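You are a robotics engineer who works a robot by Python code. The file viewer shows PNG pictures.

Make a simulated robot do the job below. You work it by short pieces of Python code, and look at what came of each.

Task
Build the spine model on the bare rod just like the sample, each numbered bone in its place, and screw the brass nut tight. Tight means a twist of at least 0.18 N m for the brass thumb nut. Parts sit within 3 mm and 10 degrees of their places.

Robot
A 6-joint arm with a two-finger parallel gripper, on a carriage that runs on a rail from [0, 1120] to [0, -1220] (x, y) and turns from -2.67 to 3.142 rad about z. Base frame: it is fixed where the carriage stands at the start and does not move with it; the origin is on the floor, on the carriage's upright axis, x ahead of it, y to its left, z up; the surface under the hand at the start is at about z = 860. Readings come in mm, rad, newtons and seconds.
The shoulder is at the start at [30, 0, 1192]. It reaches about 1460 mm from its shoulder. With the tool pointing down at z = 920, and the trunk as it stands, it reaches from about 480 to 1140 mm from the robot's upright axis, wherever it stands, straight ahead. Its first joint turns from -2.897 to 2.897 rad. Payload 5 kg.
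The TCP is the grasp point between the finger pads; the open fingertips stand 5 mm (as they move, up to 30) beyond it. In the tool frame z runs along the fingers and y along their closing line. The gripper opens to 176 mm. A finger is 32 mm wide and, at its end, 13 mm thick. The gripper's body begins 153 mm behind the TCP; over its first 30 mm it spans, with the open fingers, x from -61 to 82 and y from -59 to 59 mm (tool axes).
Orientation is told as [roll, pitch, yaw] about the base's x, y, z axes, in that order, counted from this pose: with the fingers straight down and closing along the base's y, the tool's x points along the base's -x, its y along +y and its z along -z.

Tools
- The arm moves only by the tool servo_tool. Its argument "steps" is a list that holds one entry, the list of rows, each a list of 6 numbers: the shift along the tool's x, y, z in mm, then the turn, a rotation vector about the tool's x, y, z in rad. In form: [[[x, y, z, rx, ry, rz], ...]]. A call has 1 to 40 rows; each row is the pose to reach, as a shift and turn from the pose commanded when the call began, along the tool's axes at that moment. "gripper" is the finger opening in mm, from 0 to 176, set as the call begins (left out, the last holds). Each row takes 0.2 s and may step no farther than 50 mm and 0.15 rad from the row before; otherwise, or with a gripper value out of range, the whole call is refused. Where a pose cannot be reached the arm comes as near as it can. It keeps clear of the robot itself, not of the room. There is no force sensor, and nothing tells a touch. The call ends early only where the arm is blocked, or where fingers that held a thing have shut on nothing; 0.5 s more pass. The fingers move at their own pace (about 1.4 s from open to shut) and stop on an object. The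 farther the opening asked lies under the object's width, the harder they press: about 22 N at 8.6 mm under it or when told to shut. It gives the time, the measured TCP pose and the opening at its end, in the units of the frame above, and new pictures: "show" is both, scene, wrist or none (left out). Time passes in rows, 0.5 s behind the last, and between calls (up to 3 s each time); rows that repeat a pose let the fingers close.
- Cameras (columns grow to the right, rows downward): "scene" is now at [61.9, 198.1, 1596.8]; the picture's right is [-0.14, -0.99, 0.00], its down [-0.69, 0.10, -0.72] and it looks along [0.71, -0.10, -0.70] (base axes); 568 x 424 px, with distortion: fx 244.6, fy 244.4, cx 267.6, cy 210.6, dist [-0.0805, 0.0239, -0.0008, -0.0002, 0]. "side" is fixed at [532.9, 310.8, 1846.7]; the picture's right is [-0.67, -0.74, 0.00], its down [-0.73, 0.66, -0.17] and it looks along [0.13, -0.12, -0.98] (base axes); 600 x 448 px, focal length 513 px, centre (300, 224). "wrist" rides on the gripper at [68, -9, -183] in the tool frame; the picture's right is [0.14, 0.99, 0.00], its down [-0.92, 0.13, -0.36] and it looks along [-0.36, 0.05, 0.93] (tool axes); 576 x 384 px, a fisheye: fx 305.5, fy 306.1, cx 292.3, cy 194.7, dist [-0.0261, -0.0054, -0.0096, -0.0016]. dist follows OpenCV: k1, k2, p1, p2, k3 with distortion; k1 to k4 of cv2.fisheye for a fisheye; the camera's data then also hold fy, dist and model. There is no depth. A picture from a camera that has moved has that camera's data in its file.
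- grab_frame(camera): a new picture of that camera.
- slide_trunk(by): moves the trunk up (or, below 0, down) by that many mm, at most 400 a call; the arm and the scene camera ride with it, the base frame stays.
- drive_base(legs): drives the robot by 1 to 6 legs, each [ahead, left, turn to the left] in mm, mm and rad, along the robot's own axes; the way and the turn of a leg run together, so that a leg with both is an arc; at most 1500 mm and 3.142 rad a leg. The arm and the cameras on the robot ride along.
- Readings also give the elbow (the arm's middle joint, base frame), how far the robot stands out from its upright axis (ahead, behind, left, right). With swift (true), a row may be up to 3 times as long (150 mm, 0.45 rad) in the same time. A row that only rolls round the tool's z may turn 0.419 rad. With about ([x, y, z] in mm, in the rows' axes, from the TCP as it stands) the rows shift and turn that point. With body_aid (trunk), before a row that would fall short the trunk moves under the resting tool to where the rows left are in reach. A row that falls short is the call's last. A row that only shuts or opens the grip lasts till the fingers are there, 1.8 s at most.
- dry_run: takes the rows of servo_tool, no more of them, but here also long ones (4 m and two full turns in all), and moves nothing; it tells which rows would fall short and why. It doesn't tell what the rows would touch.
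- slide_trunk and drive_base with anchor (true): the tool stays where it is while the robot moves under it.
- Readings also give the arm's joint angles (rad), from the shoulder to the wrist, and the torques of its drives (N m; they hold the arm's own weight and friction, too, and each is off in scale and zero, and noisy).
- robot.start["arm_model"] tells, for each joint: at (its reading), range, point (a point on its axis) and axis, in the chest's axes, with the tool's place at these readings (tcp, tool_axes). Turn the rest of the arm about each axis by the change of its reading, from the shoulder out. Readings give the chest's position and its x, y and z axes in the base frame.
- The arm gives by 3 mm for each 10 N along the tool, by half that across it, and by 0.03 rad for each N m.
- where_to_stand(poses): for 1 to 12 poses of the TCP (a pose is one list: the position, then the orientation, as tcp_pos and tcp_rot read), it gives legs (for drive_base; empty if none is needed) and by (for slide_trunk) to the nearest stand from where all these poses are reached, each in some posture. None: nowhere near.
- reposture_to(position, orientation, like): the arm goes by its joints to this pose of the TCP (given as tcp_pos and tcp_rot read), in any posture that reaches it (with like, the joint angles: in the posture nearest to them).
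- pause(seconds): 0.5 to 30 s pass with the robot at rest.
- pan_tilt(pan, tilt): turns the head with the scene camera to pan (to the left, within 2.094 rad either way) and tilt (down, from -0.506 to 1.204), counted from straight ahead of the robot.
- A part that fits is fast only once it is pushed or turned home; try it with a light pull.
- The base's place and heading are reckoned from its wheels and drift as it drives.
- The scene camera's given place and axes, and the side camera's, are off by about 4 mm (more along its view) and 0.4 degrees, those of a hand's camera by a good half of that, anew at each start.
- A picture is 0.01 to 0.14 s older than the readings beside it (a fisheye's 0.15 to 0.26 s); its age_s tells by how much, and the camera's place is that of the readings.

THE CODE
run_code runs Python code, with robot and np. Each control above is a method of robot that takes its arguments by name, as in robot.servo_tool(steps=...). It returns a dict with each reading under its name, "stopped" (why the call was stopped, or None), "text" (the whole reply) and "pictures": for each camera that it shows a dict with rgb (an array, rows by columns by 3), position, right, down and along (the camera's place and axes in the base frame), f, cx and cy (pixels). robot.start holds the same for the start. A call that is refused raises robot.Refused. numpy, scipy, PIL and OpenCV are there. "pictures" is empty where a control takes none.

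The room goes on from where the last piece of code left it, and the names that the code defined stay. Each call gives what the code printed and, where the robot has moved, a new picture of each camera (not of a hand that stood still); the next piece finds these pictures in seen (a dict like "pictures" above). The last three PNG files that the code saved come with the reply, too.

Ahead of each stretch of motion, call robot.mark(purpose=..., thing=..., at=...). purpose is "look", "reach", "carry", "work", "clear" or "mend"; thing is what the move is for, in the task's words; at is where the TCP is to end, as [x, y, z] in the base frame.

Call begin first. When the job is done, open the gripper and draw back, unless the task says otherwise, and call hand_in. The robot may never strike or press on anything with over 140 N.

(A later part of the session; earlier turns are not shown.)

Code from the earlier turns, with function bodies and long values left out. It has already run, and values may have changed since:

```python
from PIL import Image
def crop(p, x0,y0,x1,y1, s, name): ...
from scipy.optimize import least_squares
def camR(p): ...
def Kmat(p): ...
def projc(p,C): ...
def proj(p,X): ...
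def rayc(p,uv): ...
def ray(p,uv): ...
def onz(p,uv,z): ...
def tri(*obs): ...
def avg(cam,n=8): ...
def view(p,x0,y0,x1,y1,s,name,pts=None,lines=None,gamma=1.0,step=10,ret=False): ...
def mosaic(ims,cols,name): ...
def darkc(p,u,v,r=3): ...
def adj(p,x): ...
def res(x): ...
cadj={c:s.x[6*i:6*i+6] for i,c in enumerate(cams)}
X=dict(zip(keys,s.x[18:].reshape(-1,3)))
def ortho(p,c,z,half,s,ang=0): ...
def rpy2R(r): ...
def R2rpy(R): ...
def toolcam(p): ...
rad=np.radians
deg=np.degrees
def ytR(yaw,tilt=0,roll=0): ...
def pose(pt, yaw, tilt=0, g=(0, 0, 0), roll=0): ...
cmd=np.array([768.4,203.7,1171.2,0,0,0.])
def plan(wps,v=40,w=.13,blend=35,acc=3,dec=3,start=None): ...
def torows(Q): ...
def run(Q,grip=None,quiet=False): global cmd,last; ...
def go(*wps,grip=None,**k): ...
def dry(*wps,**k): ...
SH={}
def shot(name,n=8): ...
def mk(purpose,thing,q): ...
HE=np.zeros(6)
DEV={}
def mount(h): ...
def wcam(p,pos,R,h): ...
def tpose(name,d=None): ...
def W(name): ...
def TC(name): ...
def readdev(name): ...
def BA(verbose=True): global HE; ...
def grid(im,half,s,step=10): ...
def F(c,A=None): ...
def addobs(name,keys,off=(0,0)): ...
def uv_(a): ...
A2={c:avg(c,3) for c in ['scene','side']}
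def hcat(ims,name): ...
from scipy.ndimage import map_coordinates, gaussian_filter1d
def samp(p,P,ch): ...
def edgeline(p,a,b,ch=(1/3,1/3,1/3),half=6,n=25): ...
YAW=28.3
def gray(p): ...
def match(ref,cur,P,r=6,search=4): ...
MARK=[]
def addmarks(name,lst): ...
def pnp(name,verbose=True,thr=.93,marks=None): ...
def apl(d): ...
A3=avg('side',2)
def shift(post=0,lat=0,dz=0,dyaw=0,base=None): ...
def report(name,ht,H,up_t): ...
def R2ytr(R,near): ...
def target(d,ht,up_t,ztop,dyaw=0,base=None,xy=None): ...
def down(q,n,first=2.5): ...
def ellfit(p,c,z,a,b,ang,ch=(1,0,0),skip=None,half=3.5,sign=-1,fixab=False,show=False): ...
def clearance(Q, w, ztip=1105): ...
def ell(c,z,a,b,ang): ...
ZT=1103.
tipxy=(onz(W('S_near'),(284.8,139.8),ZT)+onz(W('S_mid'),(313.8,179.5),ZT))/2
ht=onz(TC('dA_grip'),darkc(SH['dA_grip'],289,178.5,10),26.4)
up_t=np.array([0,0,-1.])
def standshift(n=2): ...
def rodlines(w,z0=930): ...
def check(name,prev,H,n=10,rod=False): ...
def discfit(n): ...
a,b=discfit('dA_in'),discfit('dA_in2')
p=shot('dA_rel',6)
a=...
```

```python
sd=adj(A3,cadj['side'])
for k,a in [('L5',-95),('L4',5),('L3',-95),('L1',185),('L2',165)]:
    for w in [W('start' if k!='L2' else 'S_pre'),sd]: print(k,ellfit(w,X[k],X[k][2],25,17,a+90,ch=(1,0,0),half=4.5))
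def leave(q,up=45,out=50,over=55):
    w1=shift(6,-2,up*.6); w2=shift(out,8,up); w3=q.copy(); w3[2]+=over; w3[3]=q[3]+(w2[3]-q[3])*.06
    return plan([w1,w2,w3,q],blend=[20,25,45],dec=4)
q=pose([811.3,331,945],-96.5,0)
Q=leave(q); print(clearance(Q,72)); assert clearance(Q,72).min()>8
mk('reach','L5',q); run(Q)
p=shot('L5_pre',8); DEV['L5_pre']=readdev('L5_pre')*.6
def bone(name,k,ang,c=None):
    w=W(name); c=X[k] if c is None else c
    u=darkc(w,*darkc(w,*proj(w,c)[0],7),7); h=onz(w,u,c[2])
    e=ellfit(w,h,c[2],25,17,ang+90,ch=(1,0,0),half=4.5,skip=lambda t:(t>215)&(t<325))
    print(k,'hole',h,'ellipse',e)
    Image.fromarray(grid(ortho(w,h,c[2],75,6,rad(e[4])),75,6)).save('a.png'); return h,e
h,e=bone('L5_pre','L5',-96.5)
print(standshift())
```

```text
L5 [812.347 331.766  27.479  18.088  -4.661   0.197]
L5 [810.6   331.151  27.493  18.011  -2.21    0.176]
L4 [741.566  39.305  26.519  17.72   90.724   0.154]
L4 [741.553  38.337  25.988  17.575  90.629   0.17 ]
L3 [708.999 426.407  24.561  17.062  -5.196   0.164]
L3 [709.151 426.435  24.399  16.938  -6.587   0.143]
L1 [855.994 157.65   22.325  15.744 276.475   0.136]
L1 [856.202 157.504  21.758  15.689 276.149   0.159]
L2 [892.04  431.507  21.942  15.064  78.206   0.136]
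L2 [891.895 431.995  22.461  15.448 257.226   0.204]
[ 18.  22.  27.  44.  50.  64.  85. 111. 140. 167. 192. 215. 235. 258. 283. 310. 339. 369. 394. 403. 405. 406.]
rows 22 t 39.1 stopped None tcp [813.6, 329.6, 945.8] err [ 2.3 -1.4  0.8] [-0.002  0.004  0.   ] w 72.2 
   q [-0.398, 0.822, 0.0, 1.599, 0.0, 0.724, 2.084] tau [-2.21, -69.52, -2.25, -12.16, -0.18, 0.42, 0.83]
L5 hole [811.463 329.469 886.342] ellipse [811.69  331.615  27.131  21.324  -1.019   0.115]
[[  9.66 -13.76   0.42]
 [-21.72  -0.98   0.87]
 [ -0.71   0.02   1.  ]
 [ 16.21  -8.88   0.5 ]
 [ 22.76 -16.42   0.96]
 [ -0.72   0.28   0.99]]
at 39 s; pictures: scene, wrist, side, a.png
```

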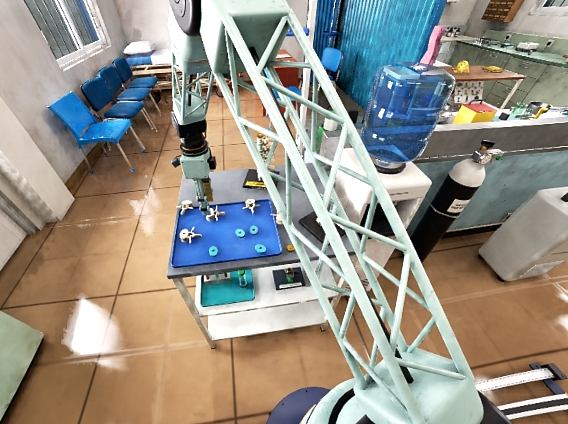

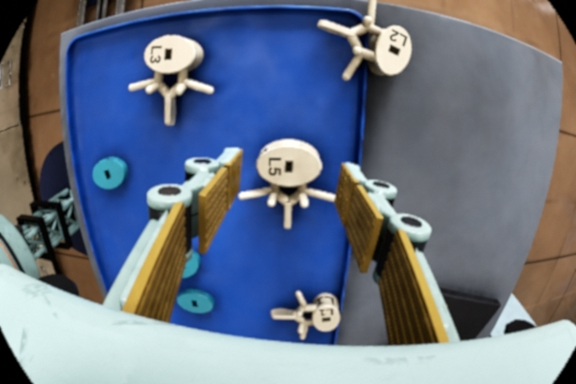

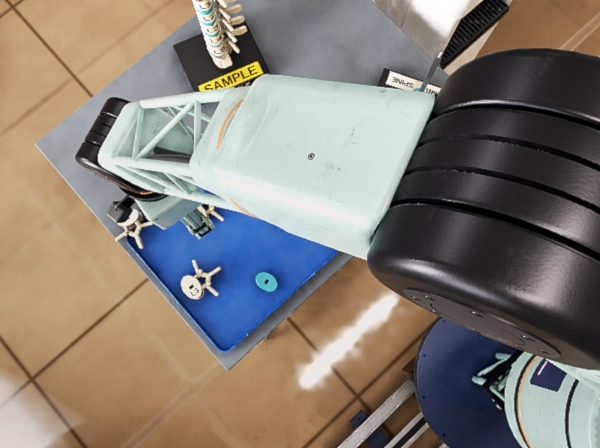

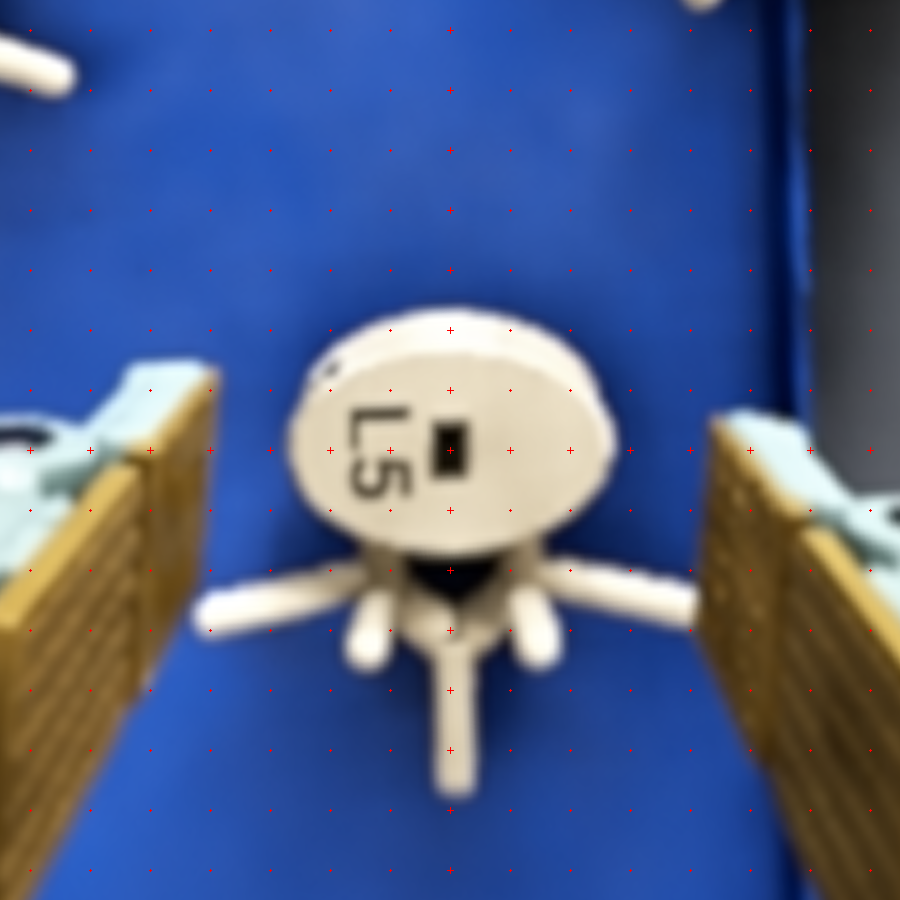

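```python
addobs('L5_pre',['L3','L2','dE','L1','dC']); BA(False); print(DEV['L5_pre'],{k:X[k].round(1) for k in ['L2','L3','L1','dC','dE']})
def spine(w,h,ang,zt):
    # direction of the spinous process from its two side edges
    out=[]
    for d in (44,48,52):
        s=np.arange(-12,12,.05); P=np.c_[h[:2]+d*uv_(ang)+np.outer(s,uv_(ang+90)),np.full(len(s),zt-8)]
        g=gaussian_filter1d(samp(w,P,(1,0,0)),8,order=1); out.append(deg(np.arctan((s[g.argmax()]+s[g.argmin()])/2/d)))
    return ang+np.array(out)
w=W('L5_pre'); h=onz(w,darkc(w,*darkc(w,*proj(w,h)[0],6),6),X['L5'][2]); a=spine(w,h,-90,h[2]); print(h,a)
q=pose([h[0]+.2,h[1]+1,895],a.mean(),0)
mk('reach','L5',q); go(q,grip=66,v=20,acc=2,dec=3)
p=shot('L5_at',6); DEV['L5_at']=readdev('L5_at')*.6
view(p,200,110,390,270,6,'a.png')
```

```text
L5_pre L3 [0.14 0.61]; L5_pre L2 [1.84 0.16]; L5_pre dE [-0.07  0.83]; L5_pre L1 [-0.25  1.56]; L5_pre dC [-0.02  1.14]; 
cost 70.17362207101883 HE [ 0.812  0.892 -0.394] [-2.541 -0.319 -0.984] finger z [(175.8, np.float64(4.8)), (111.8, np.float64(23.5)), (102, np.float64(27.0)), (96, np.float64(27.7)), (55.7, np.float64(30.8))]
[ 1.328 -0.494 -0.284 -0.001  0.004  0.001] {'L2': array([894.1, 432.1, 883.7]), 'L3': array([709.5, 426. , 886.2]), 'L1': array([856.3, 157.1, 883. ]), 'dC': array([703.8, 158.6, 869.2]), 'dE': array([624.5, 315.9, 869.7])}
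[811.331 330.119 887.052] [-89.87  -89.91  -89.945]
rows 5 t 40.6 stopped None tcp [810.3, 329.7, 895.9] err [-1.231 -1.419  0.9  ] [-0.002  0.006  0.002] w 65.9 
   q [-0.4, 0.874, 0.0, 1.613, 0.0, 0.66, 1.967] tau [-1.3, -71.48, -1.39, -12.94, -0.04, 0.37, 0.76]
at 41 s; pictures: scene, wrist, side, a.png
```

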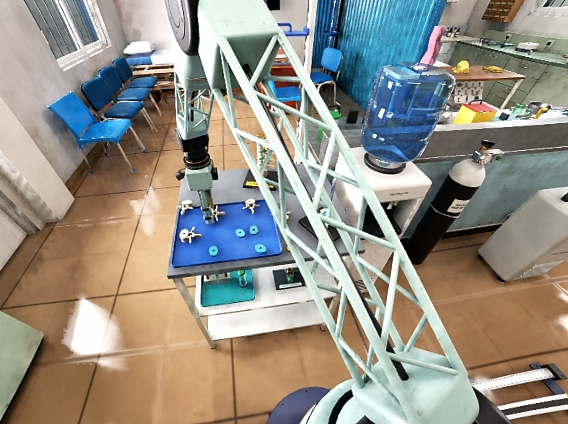

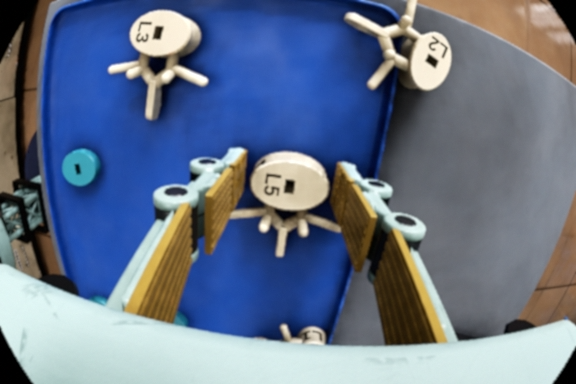

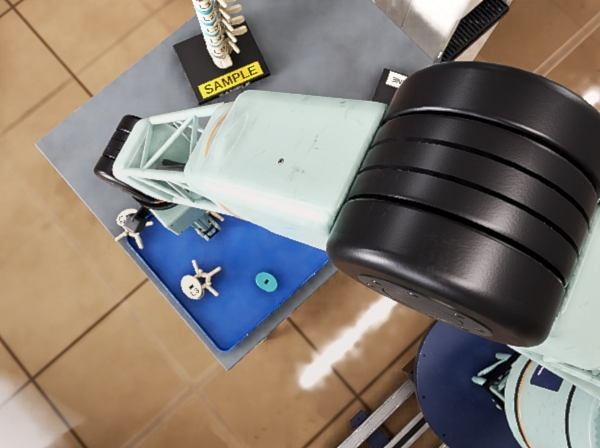

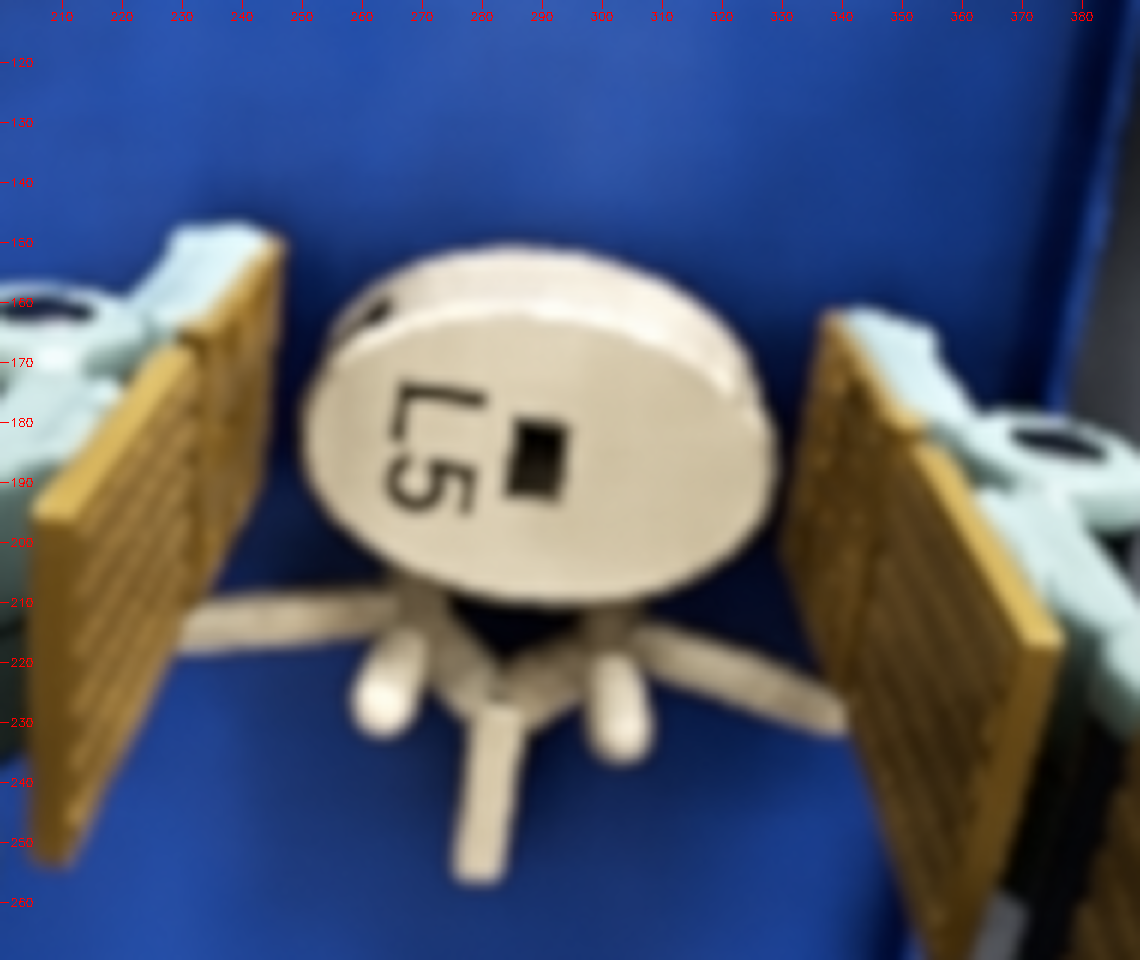

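```python
SOFF=np.zeros(3); tip0=tipxy.copy(); SOFFAT={}
def pnp(name,verbose=True,thr=.93,marks=None):
    rd=readdev(name); DEV.setdefault(name,rd*.5); gray(SH[name]); SOFFAT[name]=SOFF.copy()
    for it in range(2):
        cur=W(name); Ps=[];Us=[];ids=[]
        for i,(rn,uv,z) in enumerate(MARK if marks is None else marks):
            if rn==name: continue
            gray(SH[rn]); rf=W(rn); P=onz(rf,uv,z)
            if z>860 and np.linalg.norm((P-tip0)[:2])<115:
                o=SOFF-SOFFAT.get(rn,0); P=P+o; rf['position']=rf['position']+o
            m=match(rf,cur,P)
            if m and m[1]>thr: Ps.append(P); Us.append(m[0]); ids.append(i)
        Ps=np.array(Ps); Us=np.array(Us)
        def f(d): 
            pos,R=tpose(name,d)
            return np.r_[((proj(wcam(SH[name],pos,R,HE),Ps)-Us)/.18).ravel(),d[:3]/2.,d[3:]/.005,(d-rd)[:3]/.8,(d-rd)[3:]/.003]
        s=least_squares(f,DEV[name],x_scale=[1,1,1,.001,.001,.001],loss='soft_l1'); s=least_squares(f,s.x,x_scale=[1,1,1,.001,.001,.001],loss='cauchy',f_scale=2); DEV[name]=s.x
    e=np.linalg.norm(proj(W(name),Ps)-Us,axis=1)
    if verbose: print(name,'dev',s.x[:3].round(2),(s.x[3:]*1000).round(1),'n',len(ids),'med px',np.median(e).round(2),'bad',[(i,round(float(a),1)) for i,a in zip(ids,e) if a>.6])
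for n in ['S_mid','dA_hov']: pnp(n,marks=[m for m in MARK if m[0]=='S_near'])
pnp('dA_in')
tips=np.array([onz(W('S_near'),(284.8,139.8),ZT),onz(W('S_mid'),(313.8,179.5),ZT),onz(W('dA_in'),(287.9,179.8),ZT)]); print(tips); tip0=tips.mean(0)
SOFF=np.r_[-.7*uv_(YAW)+.2*uv_(YAW+90),0]; tipxy=tip0+SOFF
DN=np.array([-.2,0,.8,-.003,-.004,-.002])
def carry(thing,H,gap=6,dyaw=0,lift=90,yaw=None):
    q=target(DN,ht,up_t,ZT+H+gap,dyaw=dyaw,base=pose([0,0,0],YAW if yaw is None else yaw,0))
    w1=shift(0,0,lift); d=(cmd-q)[:2]; d/=np.linalg.norm(d); w3=shift(0,0,16,base=q); w2=w3.copy(); w2[:2]+=75*d; w2[3]+=(cmd[3]-q[3])*.12
    Q=plan([w1,w2,w3,shift(0,0,5,base=q)],blend=[45,40,10],dec=5); Q=np.vstack([Q,shift(0,0,2.5,base=q),shift(0,0,1,base=q),q])
    mk('carry',thing,q); return run(Q)
run([cmd],grip=42)
zt=895.5-X['L5'][2]
p=shot('L5_grip',6); g1=darkc(p,*darkc(p,289,186,9),9); ht=onz(TC('L5_grip'),g1,zt); print(g1,ht)
if 48<last['width']<58:
    carry('L5',26)
    print(standshift())
    check('L5_hov',None,26,rod=True); print(darkc(SH['L5_hov'],*g1,9))
```

```text
S_mid dev [ 0.65  0.53 -1.35] [-4.8 -0.6 -0.1] n 12 med px 0.28 bad []
dA_hov dev [ 1.65 -2.21  2.54] [ 2.9  1.9 -3.4] n 11 med px 0.23 bad []
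dA_in dev [ 0.77 -0.62  2.54] [-5.7 -5.2 -3.2] n 29 med px 0.17 bad []
[[ 686.886 -125.123 1103.   ]
 [ 686.686 -124.351 1103.   ]
 [ 686.958 -124.619 1103.   ]]
rows 1 t 41.1 stopped None tcp [810.2, 329.4, 896.3] err [-1.331 -1.719  1.3  ] [-0.002  0.006  0.002] w 54.0 
   q [-0.4, 0.874, 0.0, 1.613, 0.0, 0.661, 1.967] tau [-0.95, -70.59, -4.02, -11.87, -0.08, 0.23, 0.77]
[288.531 186.421] [-0.392 -0.506  8.448]
rows 25 t 46.4 stopped None tcp [686.5, -125.1, 1144.4] err [ 0.752 -0.508  1.752] [-0.002 -0.002 -0.004] w 54.0 
   q [0.188, 0.408, 0.0, 1.929, 0.002, 0.806, -0.681] tau [-0.47, -49.11, -2.6, -13.56, 0.05, 0.66, 0.74]
[[ 0.16  0.18  1.  ]
 [ 0.22  0.8   1.  ]
 [-0.6  -0.06  1.  ]
 [-0.53  0.63  1.  ]
 [-0.54  0.67  1.  ]
 [-0.48  0.38  1.  ]]
L5_hov dev [ 0.17 -0.51  1.6 ] [-4.2 -3.1 -5.3] n 29 med px 0.21 bad [(36, 0.7)]
  top z 1135.8 bottom z 1109.8 rod-top [-0.07  0.63] rod-bottom [-0.03  0.64] tip px [289.8 172.1]
[288.55  187.164]
at 46 s; pictures: scene, wrist, side, a.png
```

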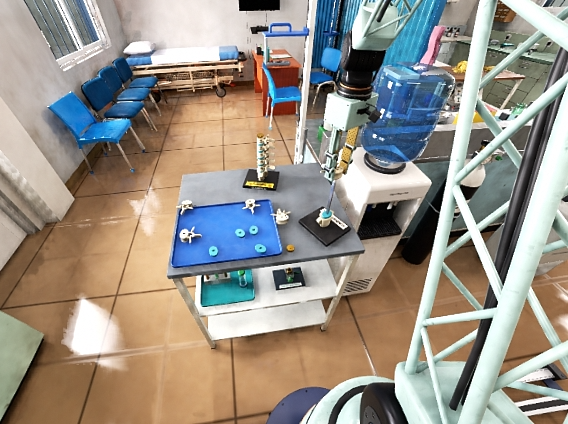

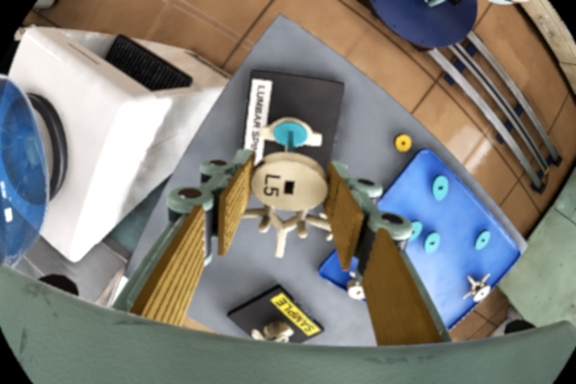

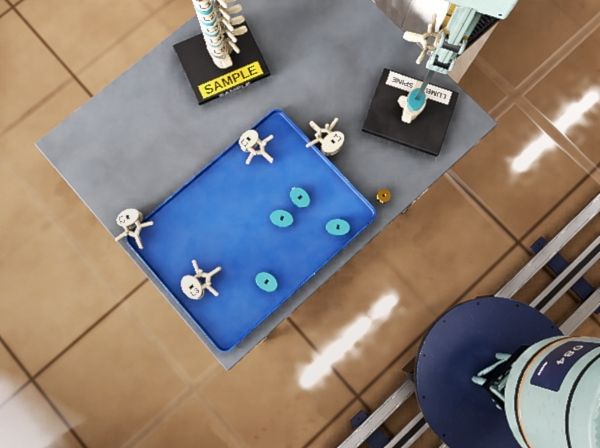

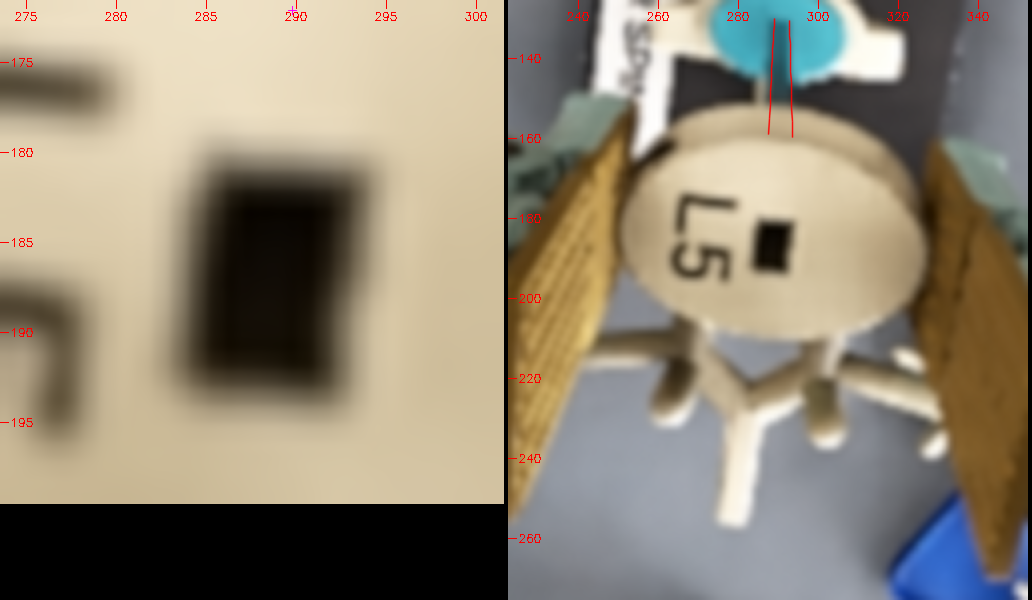

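```python
SOFF=np.r_[-.25*uv_(YAW)+.4*uv_(YAW+90),0]; tipxy=tip0+SOFF; YAW=28.1
def inhand(a,b,pts,r=6):
    out=[]
    gray(SH[a]); gray(SH[b]); ra,rb=TC(a),TC(b)
    for P in pts:
        P=np.array(P,float); m=match(ra,rb,P,r=r); out.append(np.r_[m[0]-proj(rb,P)[0],m[1]])
    return np.array(out).round(2)
def bonepts(): return [ht+[0,-13,0],ht+[-57,0,7]]
def thread(tag,H,hov,seat,pts,corr=.6,thing=None,stage=0):
    pos,R=tpose(hov); top=pos+R@ht; bot=top-H*(R@up_t); off=apl(tipxy-bot)
    nom=lambda z: target(DN,ht,up_t,z)
    prev=hov
    for s,zb in enumerate([ZT-9,ZT-33]):
        if s<stage: continue
        if s==0:
            q=shift(off[0]*corr,off[1]*corr,0); q[2]=nom(zb+H)[2]; down(q,4,2.5)
        else:
            n=nom(zb+H); q=(cmd+n)/2; q[2]=n[2]; c=cmd.copy(); run([c+(q-c)*t for t in (.2,.45,.72,1)])
        name=f'{tag}_in{s}'; check(name,prev,H,n=6); prev=name
        e=inhand(hov,name,pts); print('  in hand',e.tolist())
        if np.abs(e[0,:2]).max()>1.0 or np.abs(e[:,:2]).max()>2.5 or DEV[name][2]>5: print('HALT'); return False
    q=nom(seat+H); mk('carry',thing or tag,q); go(q,v=28,acc=2,dec=3)
    check(tag+'_seat',prev,H,n=6); print('  in hand',inhand(hov,tag+'_seat',pts).tolist()); return True
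print(inhand('L5_grip','L5_hov',bonepts()))
ht=onz(TC('L5_hov'),darkc(SH['L5_hov'],*g1,9),zt); print(ht)
if np.abs(inhand('L5_grip','L5_hov',bonepts())[:,:2]).max()<1.2: thread('L5',26,'L5_hov',929.5,bonepts())
```

```text
[[-0.01 -0.01  0.98]
 [ 0.34  0.73  0.99]]
[-0.913 -0.423  8.448]
rows 4 t 47.5 stopped None tcp [687.5, -123.6, 1128.0] err [2.025 0.62  0.352] [-0.003 -0.    -0.004] w 54.0 
   q [0.187, 0.424, 0.0, 1.944, 0.002, 0.777, -0.679] tau [-0.59, -49.71, -1.92, -14.67, 0.14, 0.32, 0.62]
L5_in0 dev [ 0.34 -0.02  0.66] [-3.  -3.4 -5.6] n 31 med px 0.18 bad [(18, 0.8), (34, 0.6), (36, 0.6)]
  top z 1119.9 bottom z 1093.9 rod-top [-0.46 -0.06] rod-bottom [-0.45 -0.07] tip px [288.8 178.6]
  in hand [[0.0, 0.01, 1.0], [-0.04, 0.04, 1.0]]
rows 4 t 48.7 stopped None tcp [685.9, -123.7, 1102.9] err [ 0.348  0.671 -0.748] [-0.002 -0.002 -0.004] w 54.0 
   q [0.188, 0.449, 0.0, 1.967, 0.003, 0.73, -0.681] tau [-0.89, -51.23, -1.27, -11.88, -0.18, 0.43, 0.73]
L5_in1 dev [-0.05 -0.71 -0.55] [-2.3 -7.2 -5.7] n 29 med px 0.2 bad [(36, 1.2)]
  top z 1094.7 bottom z 1068.7 rod-top [0.17 0.54] rod-bottom [0.09 0.57] tip px [289.2 192. ]
  in hand [[-0.01, 0.05, 1.0], [-0.0, 0.07, 1.0]]
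rows 8 t 50.6 stopped None tcp [686.8, -124.8, 966.5] err [ 1.171 -0.278  3.352] [-0.002 -0.004 -0.004] w 54.0 
   q [0.188, 0.618, 0.0, 2.046, 0.003, 0.48, -0.682] tau [0.89, -50.65, -1.7, -8.9, -0.67, -0.09, 0.73]
L5_seat dev [ 0.33 -1.33  3.91] [-1.8 -3.2 -5.4] n 19 med px 0.31 bad [(0, 0.7), (1, 0.6), (8, 0.6), (24, 0.8), (37, 0.7)]
  top z 958.6 bottom z 932.6 rod-top [0.16 1.41] rod-bottom [0.16 1.38] tip px [290.1 375.6]
  in hand [[0.1, -0.01, 0.98], [-2.17, 1.26, 0.91]]
at 51 s; pictures: scene, wrist, side, a.png
```

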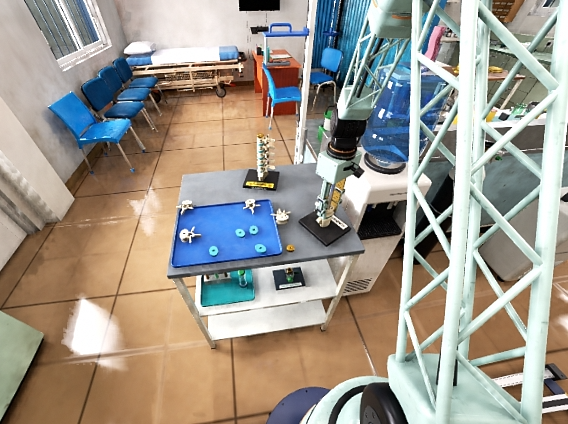

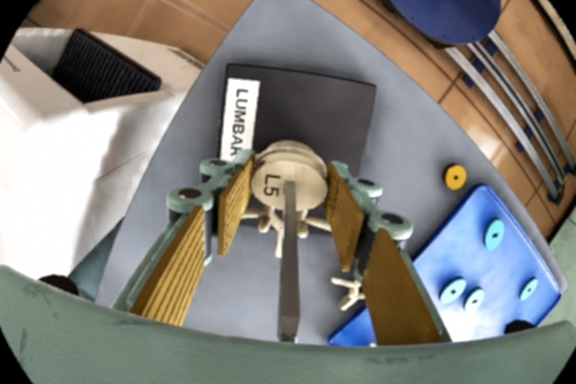

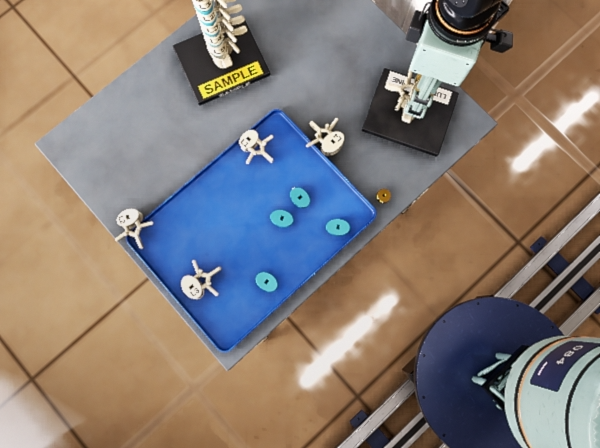

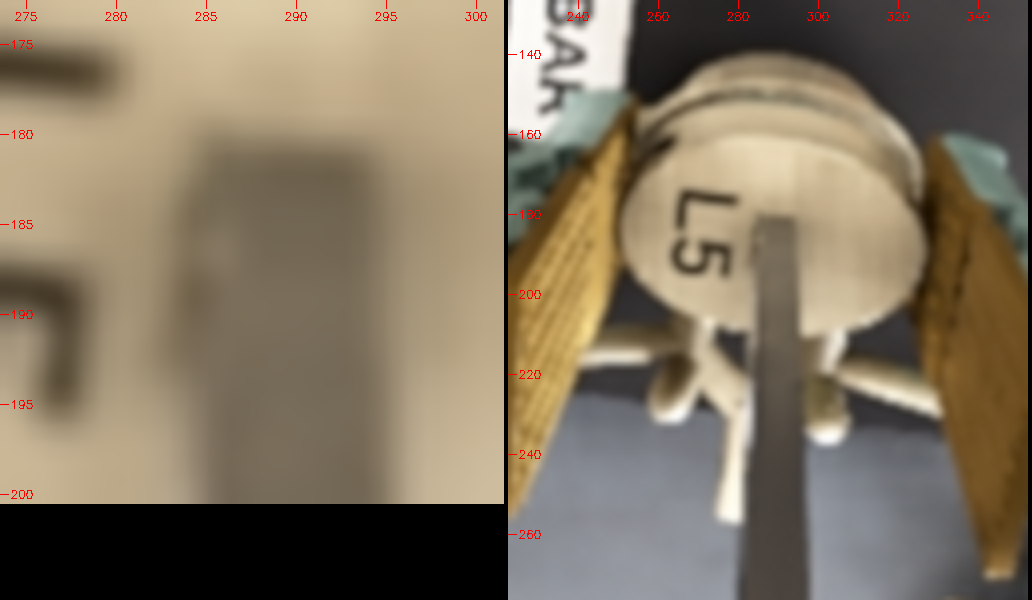

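```python
mk('clear','L5',cmd); run([cmd],grip=66)
shot('L5_rel',4); DEV['L5_rel']=DEV['L5_seat'].copy(); pnp('L5_rel')
def leave(q,up=45,out=50,over=55,rise=38):
    w1=shift(0,0,rise); w2=shift(out,8,rise+22); w3=q.copy(); w3[2]+=over; w3[3]=q[3]+(w2[3]-q[3])*.06
    return plan([w1,w2,w3,q],blend=[14,25,45],dec=4)
q=pose([703.9,158.6,935],91,0)
Q=leave(q); print(clearance(Q,66)); assert clearance(Q,66).min()>8
mk('reach','disc',q); run(Q)
p=shot('dC_pre',8); DEV['dC_pre']=readdev('dC_pre')*.6
def slotfit(w,h,ang,ch=(0,1,0)):
    # blurred rectangle fitted to the slot; ang is the slot's long direction
    from scipy.special import erf
    g=np.arange(-8,8.01,.4); U,V=np.meshgrid(g,g); P=np.stack([h[0]+U,h[1]+V,np.full_like(U,h[2])],-1); I=samp(w,P,ch); m=np.hypot(U,V)<7.6
    def f(x):
        a=(U-x[0])*np.cos(x[2])+(V-x[1])*np.sin(x[2]); b=-(U-x[0])*np.sin(x[2])+(V-x[1])*np.cos(x[2])
        k=(erf((a+x[3])/x[5])-erf((a-x[3])/x[5]))*(erf((b+x[4])/x[5])-erf((b-x[4])/x[5]))/4
        return (x[6]+(x[7]-x[6])*k-I)[m]
    x=least_squares(f,[0,0,rad(ang),4.8,3,.8,I.max(),I.min()],loss='soft_l1',f_scale=10).x
    return np.array([h[0]+x[0],h[1]+x[1],deg(x[2]),2*x[3],2*x[4]])
def disc(name,k,ang):
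    w=W(name); h=onz(w,darkc(w,*darkc(w,*proj(w,X[k])[0],8),8),X[k][2])
    e=ellfit(w,h,h[2],22.5,16,ang,ch=(0,1,0)); print(k,h,'ell',e,'slot',slotfit(w,h,ang+90))
    Image.fromarray(grid(ortho(w,h,h[2],40,8,rad(e[4])),40,8)).save('a.png'); return h,e
h,e=disc('dC_pre','dC',1)
```

```text
rows 1 t 51.3 stopped None tcp [686.2, -126.4, 962.4] err [ 0.571 -1.878 -0.748] [-0.002 -0.004 -0.004] w 65.4 
   q [0.192, 0.621, 0.0, 2.047, 0.005, 0.475, -0.686] tau [-1.6, -54.66, -3.5, -9.47, -0.45, 0.1, 0.78]
L5_rel dev [ 0.22 -2.99 -1.6 ] [-2.2 -5.5 -6.7] n 19 med px 0.37 bad [(0, 0.8), (1, 0.6), (8, 1.0), (18, 0.7), (24, 2.0)]
[ 20.  22.  19.  36.  55.  78.  91. 101. 119. 141. 167. 187. 187. 185. 185.]
rows 15 t 54.7 stopped None tcp [704.0, 159.6, 937.1] err [0.1 1.  2.1] [ 0.001  0.004 -0.001] w 65.4 
   q [-0.232, 0.679, 0.0, 1.998, 0.003, 0.469, -1.36] tau [1.13, -59.49, -2.13, -10.11, 0.02, 0.41, 0.73]
dC [704.477 158.454 869.176] ell [704.654 158.768  22.183  15.85    0.192   0.076] slot [704.464 158.425  89.918   8.871   5.796]
at 55 s; pictures: scene, wrist, side, a.png
```

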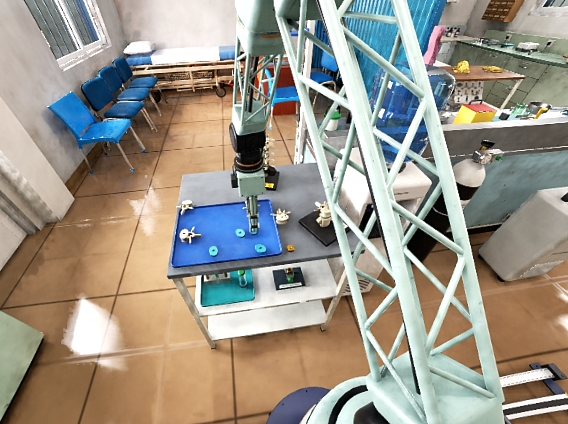

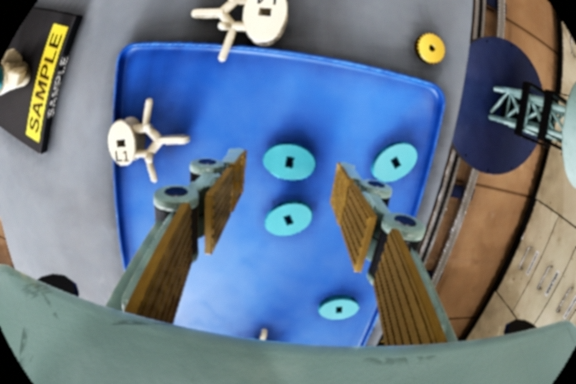

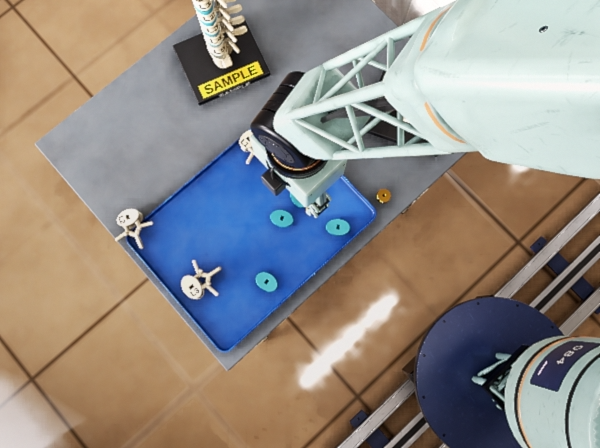

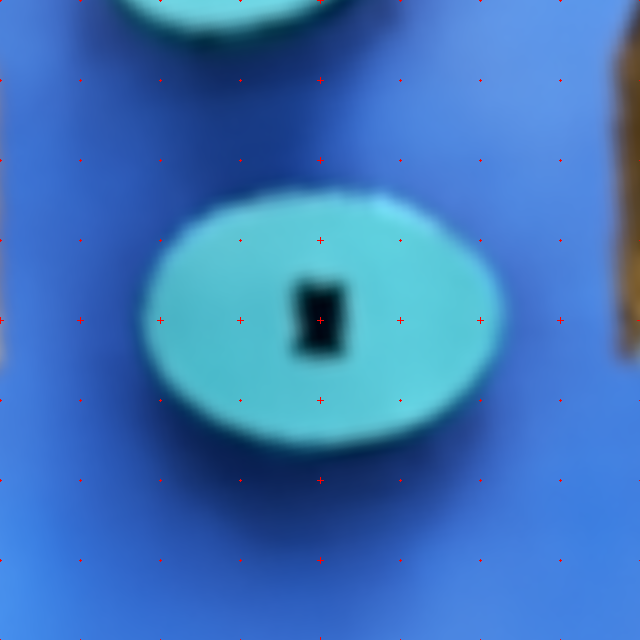

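```python
def slot_t(name,zt,ang=0):
    T=TC(name); u=proj(T,[0,0,zt])[0]; hh=onz(T,darkc(T,*darkc(T,*u,9),9),zt); s=slotfit(T,hh,ang); return np.array([s[0],s[1],zt]),s
def pickdisc(k,xy,yaw):
    global ht,zt
    q=pose([xy[0],xy[1],892.2],yaw,0); mk('reach','disc',q); go(q,grip=56,v=20,acc=2,dec=3)
    run([cmd],grip=32); shot(k+'_grip',8)
    zt=(cmd[2]+last['tcp_pos'][2])/2+.4-869; ht,s=slot_t(k+'_grip',zt)
    e=ellfit(TC(k+'_grip'),ht,zt,22.5,16,90,ch=(0,1,0),skip=lambda t:(t<15)|(t>345)|(abs(t-180)<15)); print('slot',s,'ell',e,'zt',zt)
    return (s[2]+2*(e[4]-90))/3
dy=pickdisc('dC',(704.3,158.5),90.1); print(dy)
if 43<last['width']<48 and abs(dy)<4:
    carry('disc',9,dyaw=dy); print(standshift().mean(0)); check('dC_hov',None,9,rod=True); print(discfit('dC_grip'),discfit('dC_hov'))
```

```text
rows 5 t 55.9 stopped None tcp [702.6, 158.8, 893.1] err [-1.7  0.3  0.9] [-0.003  0.004 -0.003] w 55.6 
   q [-0.232, 0.737, 0.0, 2.009, -0.003, 0.4, -1.335] tau [-1.59, -59.57, -2.79, -7.86, -0.16, 0.11, 0.61]
rows 1 t 56.7 stopped None tcp [702.5, 158.8, 893.3] err [-1.8  0.3  1.1] [-0.003  0.004 -0.003] w 45.9 
   q [-0.232, 0.737, 0.0, 2.009, -0.003, 0.398, -1.335] tau [-1.42, -60.81, -3.67, -8.17, 0.02, 0.14, 0.58]
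slot [-0.254 -0.389  1.231  8.957  5.921] ell [-0.548 -0.372 22.31  15.869 89.368  0.082] zt 24.149999999999977
-0.01077673616053317
rows 18 t 60.8 stopped None tcp [686.9, -123.7, 1140.3] err [ 0.673  0.539 -1.05 ] [ 0.001 -0.003  0.002] w 45.9 
   q [0.188, 0.41, 0.0, 1.932, 0.007, 0.801, -0.686] tau [-0.95, -48.35, -3.75, -13.03, -0.13, 0.68, 0.82]
[-0.392  2.035  1.   ]
dC_hov dev [ 0.04 -0.14 -0.12] [ 0.2 -4.7 -0.9] n 28 med px 0.15 bad [(36, 1.2)]
  top z 1117.1 bottom z 1108.1 rod-top [-0.2   0.18] rod-bottom [-0.22  0.16] tip px [289.3 172.8]
[-0.368 -0.32  22.308 15.985 89.818  0.118] [ 0.391 -0.28  21.938 16.446 91.407  0.082]
at 61 s; pictures: scene, wrist, side, a.png
```

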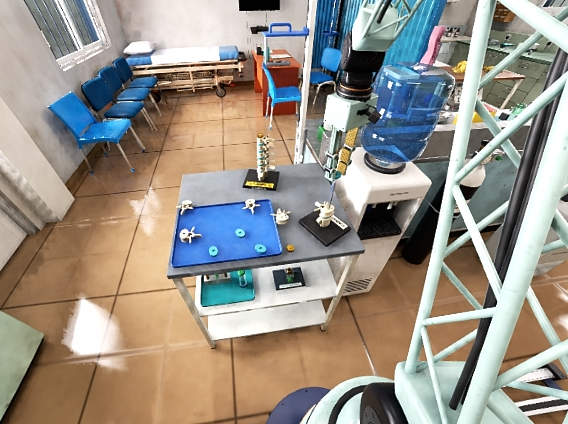

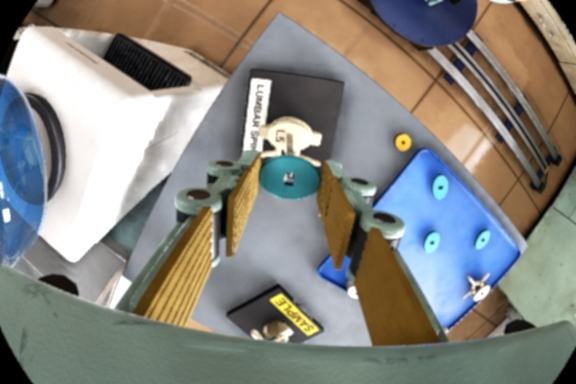

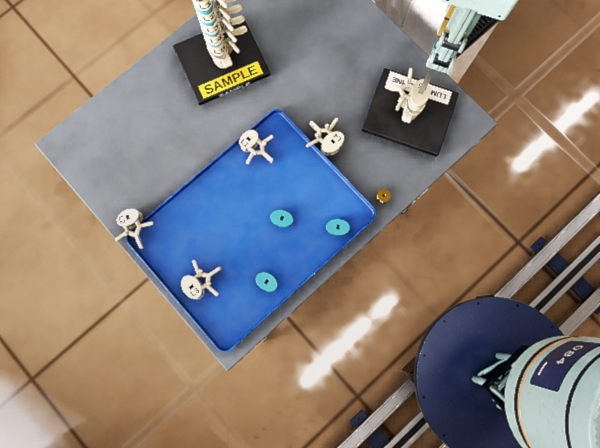

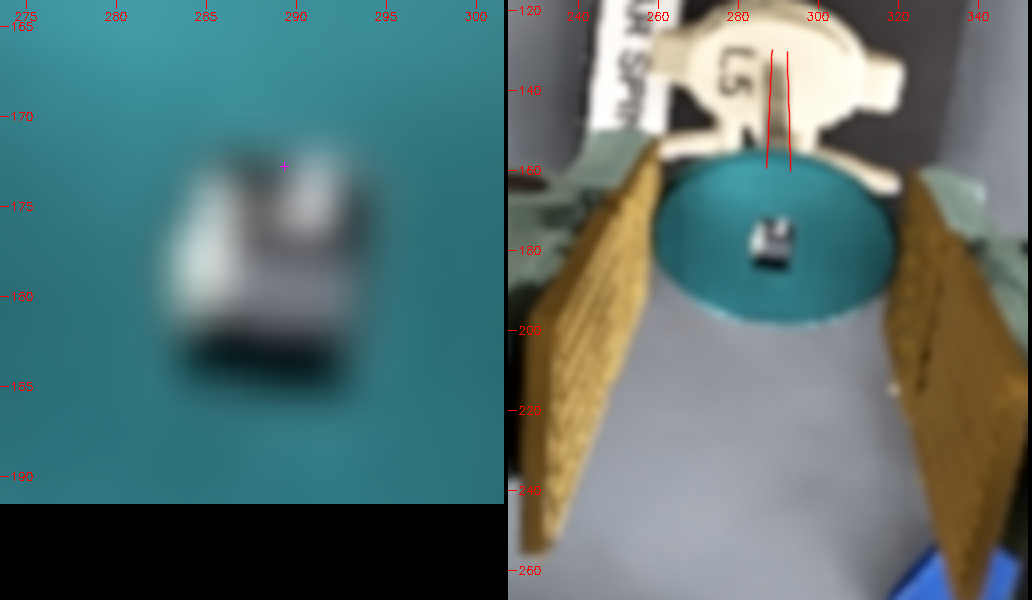

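```python
print(standshift())
A=avg('side',2); cur=adj(A,cadj['side']); rf=F('side',A2)
for k in ['nut','dB','dE','L4','L3']:
    P=X[k]; m=match(rf,cur,P,r=6,search=3); print(k,apl(onz(cur,m[0],P[2])-P).round(2))
cur=W('dC_hov')
for i,(rn,uv,z) in enumerate(MARK):
    P=onz(W(rn),uv,z)
    if z>860 and np.linalg.norm((P-tip0)[:2])<115:
        m=match(W(rn),cur,P); print(i,apl(P-tip0).round(),apl(onz(cur,m[0],z)-P).round(2),round(m[1],3))
w=W('dC_hov'); hcat([view(w,265,115,315,195,12,'',ret=True,lines=rodlines(w,960)),view(w,265,115,315,195,12,'',ret=True)],'a.png')
```

```text
[[ 0.16  0.14  1.  ]
 [ 0.23  0.81  1.  ]
 [-0.6  -0.05  1.  ]
 [-0.53  0.62  1.  ]
 [-0.56  0.67  1.  ]
 [-1.06 10.06  1.  ]]
nut [ 0.02 -0.13]
dB [0.02 0.09]
dE [-0.03 -0.01]
L4 [ 0.05 -0.01]
L3 [0. 0.]
0 [-69. -67.] [-0.12  0.58] 0.997
1 [-65. -39.] [-0.19  0.18] 0.998
2 [-48. -52.] [-0.32  0.48] 0.95
21 [-66. -66.] [-0.23  0.24] 0.998
22 [-66. -39.] [-0.48  0.49] 0.999
23 [-43. -52.] [-0.51  0.25] 0.992
24 [-81.  69.] [0.19 0.76] 0.999
at 61 s; pictures: a.png
```

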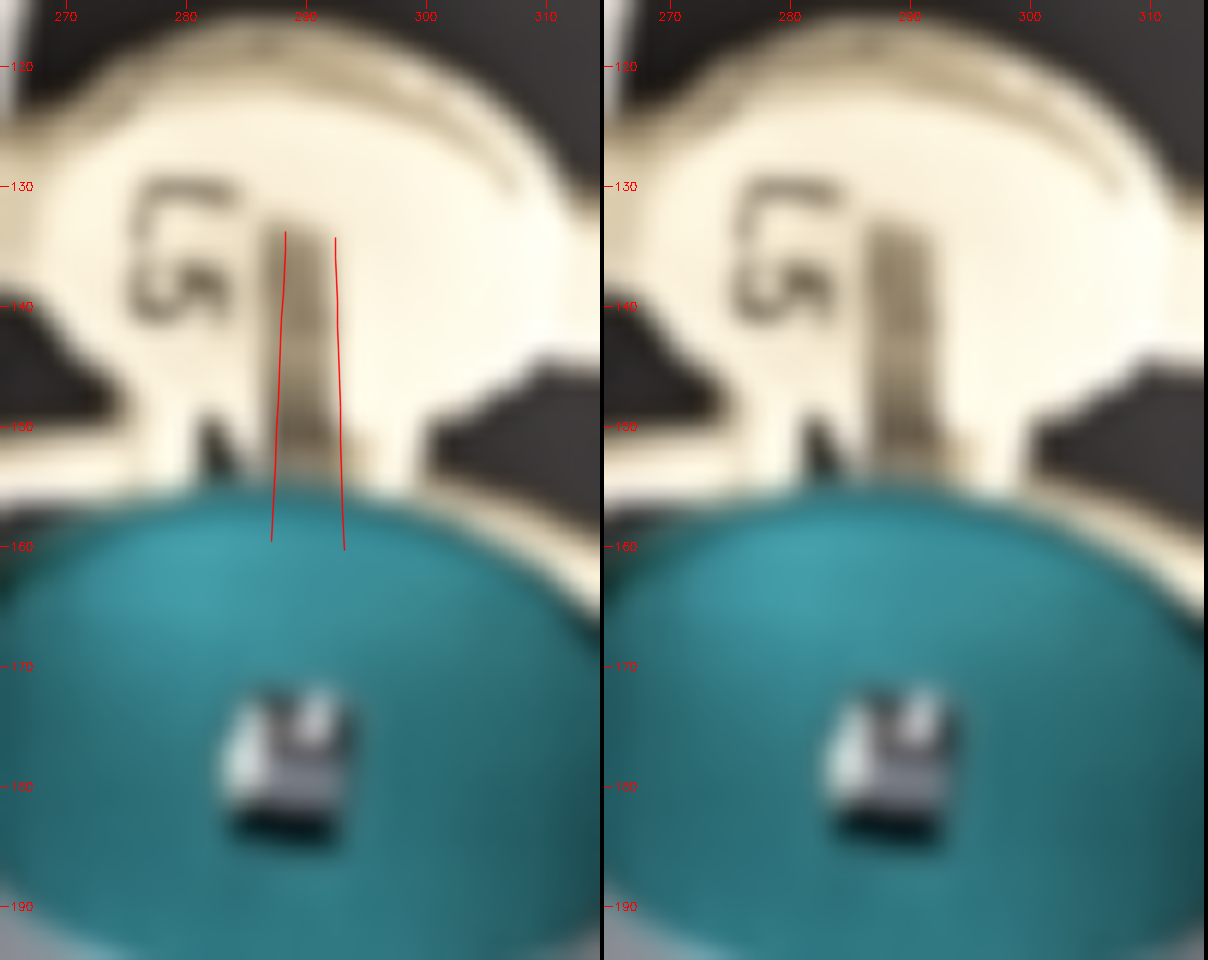

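```python
_inh=inhand
def inhand(a,b,pts,r=6):
    if pts is None:
        d=discfit(b)-discfit(a); return np.array([[d[0]*1.3,d[1]*1.3,1],[d[2]*1.3,d[3]*1.3,d[4]]]).round(2)
    return _inh(a,b,pts,r)
ok=thread('dC',9,'dC_hov',960.5,None,corr=0,thing='disc')
```

```text
rows 4 t 61.9 stopped None tcp [685.9, -124.2, 1126.7] err [-0.327  0.039  0.35 ] [0.004 0.001 0.001] w 45.9 
   q [0.188, 0.426, 0.0, 1.944, 0.007, 0.775, -0.686] tau [-0.96, -49.78, -2.15, -13.74, -0.02, 0.39, 0.74]
dC_in0 dev [ 0.14 -0.44  1.31] [ 0.7 -4.9 -0.8] n 30 med px 0.18 bad [(17, 0.7), (24, 0.9), (36, 0.6)]
  top z 1103.5 bottom z 1094.5 rod-top [-0.15  0.48] rod-bottom [-0.18  0.45] tip px [289.6 178.5]
  in hand [[0.02, 0.0, 1.0], [-0.01, 0.12, 0.07]]
rows 4 t 63.0 stopped None tcp [684.8, -123.9, 1102.5] err [-1.427  0.339  0.15 ] [ 0.003 -0.005  0.003] w 45.9 
   q [0.19, 0.447, 0.0, 1.969, 0.009, 0.726, -0.689] tau [-0.4, -49.68, -2.95, -9.96, -0.33, 2.04, 0.7]
dC_in1 dev [-0.73 -0.86  2.47] [ 2.4 -9.3 -0.2] n 28 med px 0.22 bad [(24, 0.8), (36, 1.7), (37, 0.6)]
  top z 1080.7 bottom z 1071.7 rod-top [0.7  0.45] rod-bottom [0.63 0.43] tip px [289.2 191. ]
  in hand [[0.09, 0.1, 1.0], [-0.05, 0.36, 0.07]]
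rows 7 t 64.8 stopped None tcp [685.9, -124.7, 992.5] err [-0.327 -0.461 -0.35 ] [ 0.002 -0.003  0.003] w 45.9 
   q [0.19, 0.581, 0.0, 2.035, 0.01, 0.525, -0.693] tau [-1.69, -53.94, -1.88, -9.76, -0.14, 0.65, 0.82]
dC_seat dev [-0.42 -1.82 -1.48] [ 1.6 -6.3 -0.7] n 19 med px 0.3 bad [(1, 0.7), (18, 0.7), (24, 1.0), (37, 0.9)]
  top z 967.2 bottom z 958.2 rod-top [0.95 1.43] rod-bottom [0.92 1.4 ] tip px [290.8 317.3]
  in hand [[0.11, 0.11, 1.0], [-0.01, 0.65, -0.41]]
at 65 s; pictures: scene, wrist, side, a.png
```

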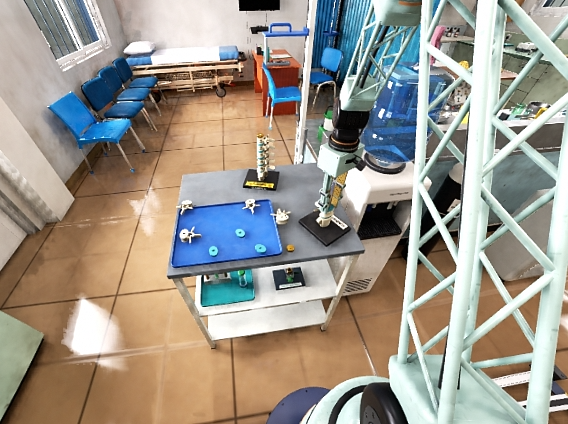

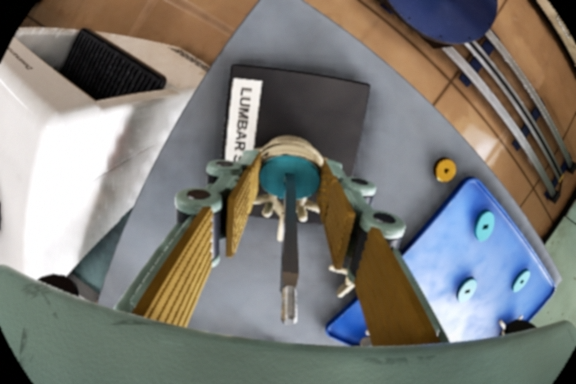

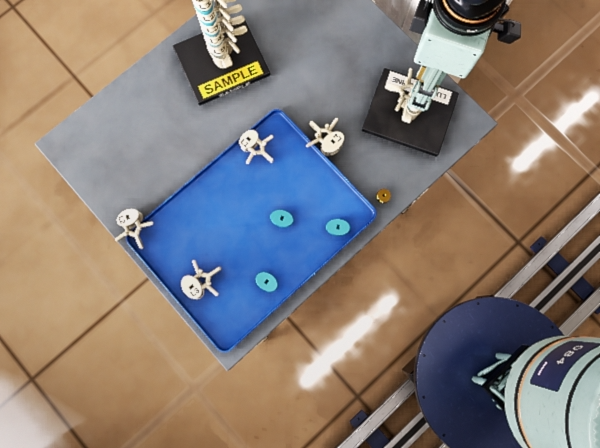

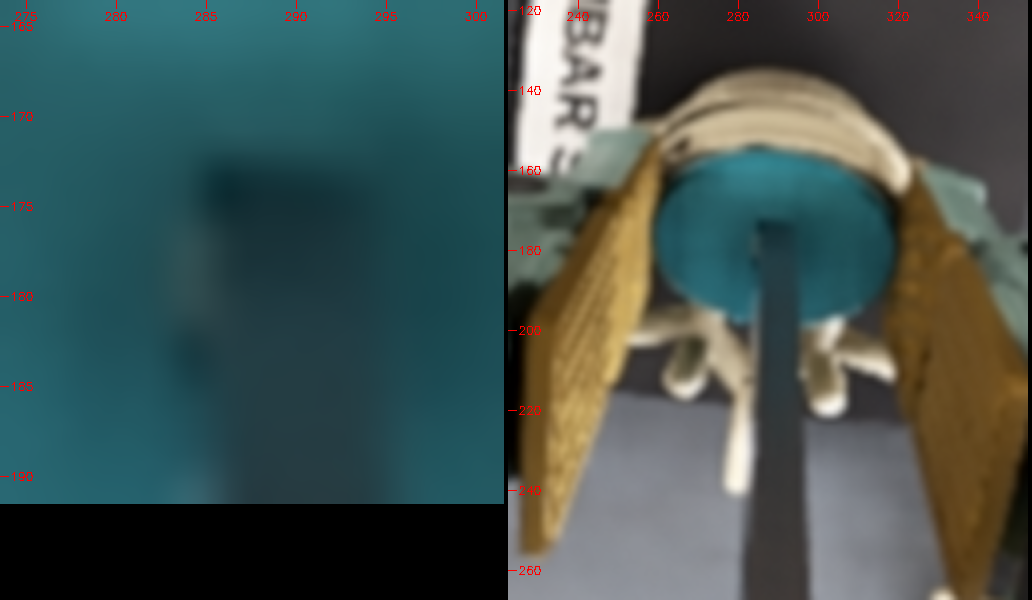

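```python
mk('clear','disc',cmd); run([cmd],grip=62)
q=pose([741.5,38.3,940],1.5,0)
Q=leave(q,rise=22,over=60); print(clearance(Q,62)); assert clearance(Q,62).min()>8
mk('reach','L4',q); run(Q)
p=shot('L4_pre',8); DEV['L4_pre']=readdev('L4_pre')*.6
h,e=bone('L4_pre','L4',1.5); w=W('L4_pre'); print(spine(w,h,1.5,h[2]),slotfit(w,h,1.5))
print(X['L4'])
mosaic([grid(ortho(W(n),(650,72),866,25,7),25,7,5) for n in ['dA_at','dA_pre','L4_pre','dC_pre','start','dC_hov']],3,'b.png')
print([(n,W(n)['position'].round()) for n in ['dA_at','dA_pre','L4_pre','dC_pre','start','dC_hov']])
```

```text
rows 1 t 65.3 stopped None tcp [685.9, -124.8, 992.0] err [-0.327 -0.561 -0.85 ] [ 0.002 -0.003  0.003] w 61.7 
   q [0.19, 0.583, 0.0, 2.037, 0.01, 0.525, -0.693] tau [-1.06, -53.68, -1.58, -11.02, -0.16, 0.55, 0.72]
[ 22.  21.  29.  43.  56.  81. 104. 103. 103. 103.]
rows 10 t 67.8 stopped None tcp [740.4, 37.0, 940.8] err [-1.1 -1.3  0.8] [ 0.    -0.003  0.003] w 61.7 
   q [-0.052, 0.688, 0.0, 1.957, 0.002, 0.494, 0.021] tau [-0.74, -60.29, -2.63, -11.43, 0.06, 0.16, 0.71]
L4 hole [741.709  36.973 882.627] ellipse [741.451  37.264  25.999  16.814  90.868   0.132]
[1.728 1.44  1.693] [741.723  36.988   2.32    8.739   5.622]
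[741.445  37.708 882.627]
[('dA_at', array([ 697.,  -37., 1074.])), ('dA_pre', array([ 698.,  -37., 1124.])), ('L4_pre', array([ 672.,   28., 1124.])), ('dC_pre', array([ 714.,   91., 1120.])), ('start', array([ 700.,  196., 1355.])), ('dC_hov', array([ 630., -164., 1325.]))]
at 68 s; pictures: scene, wrist, side, a.png, b.png
```

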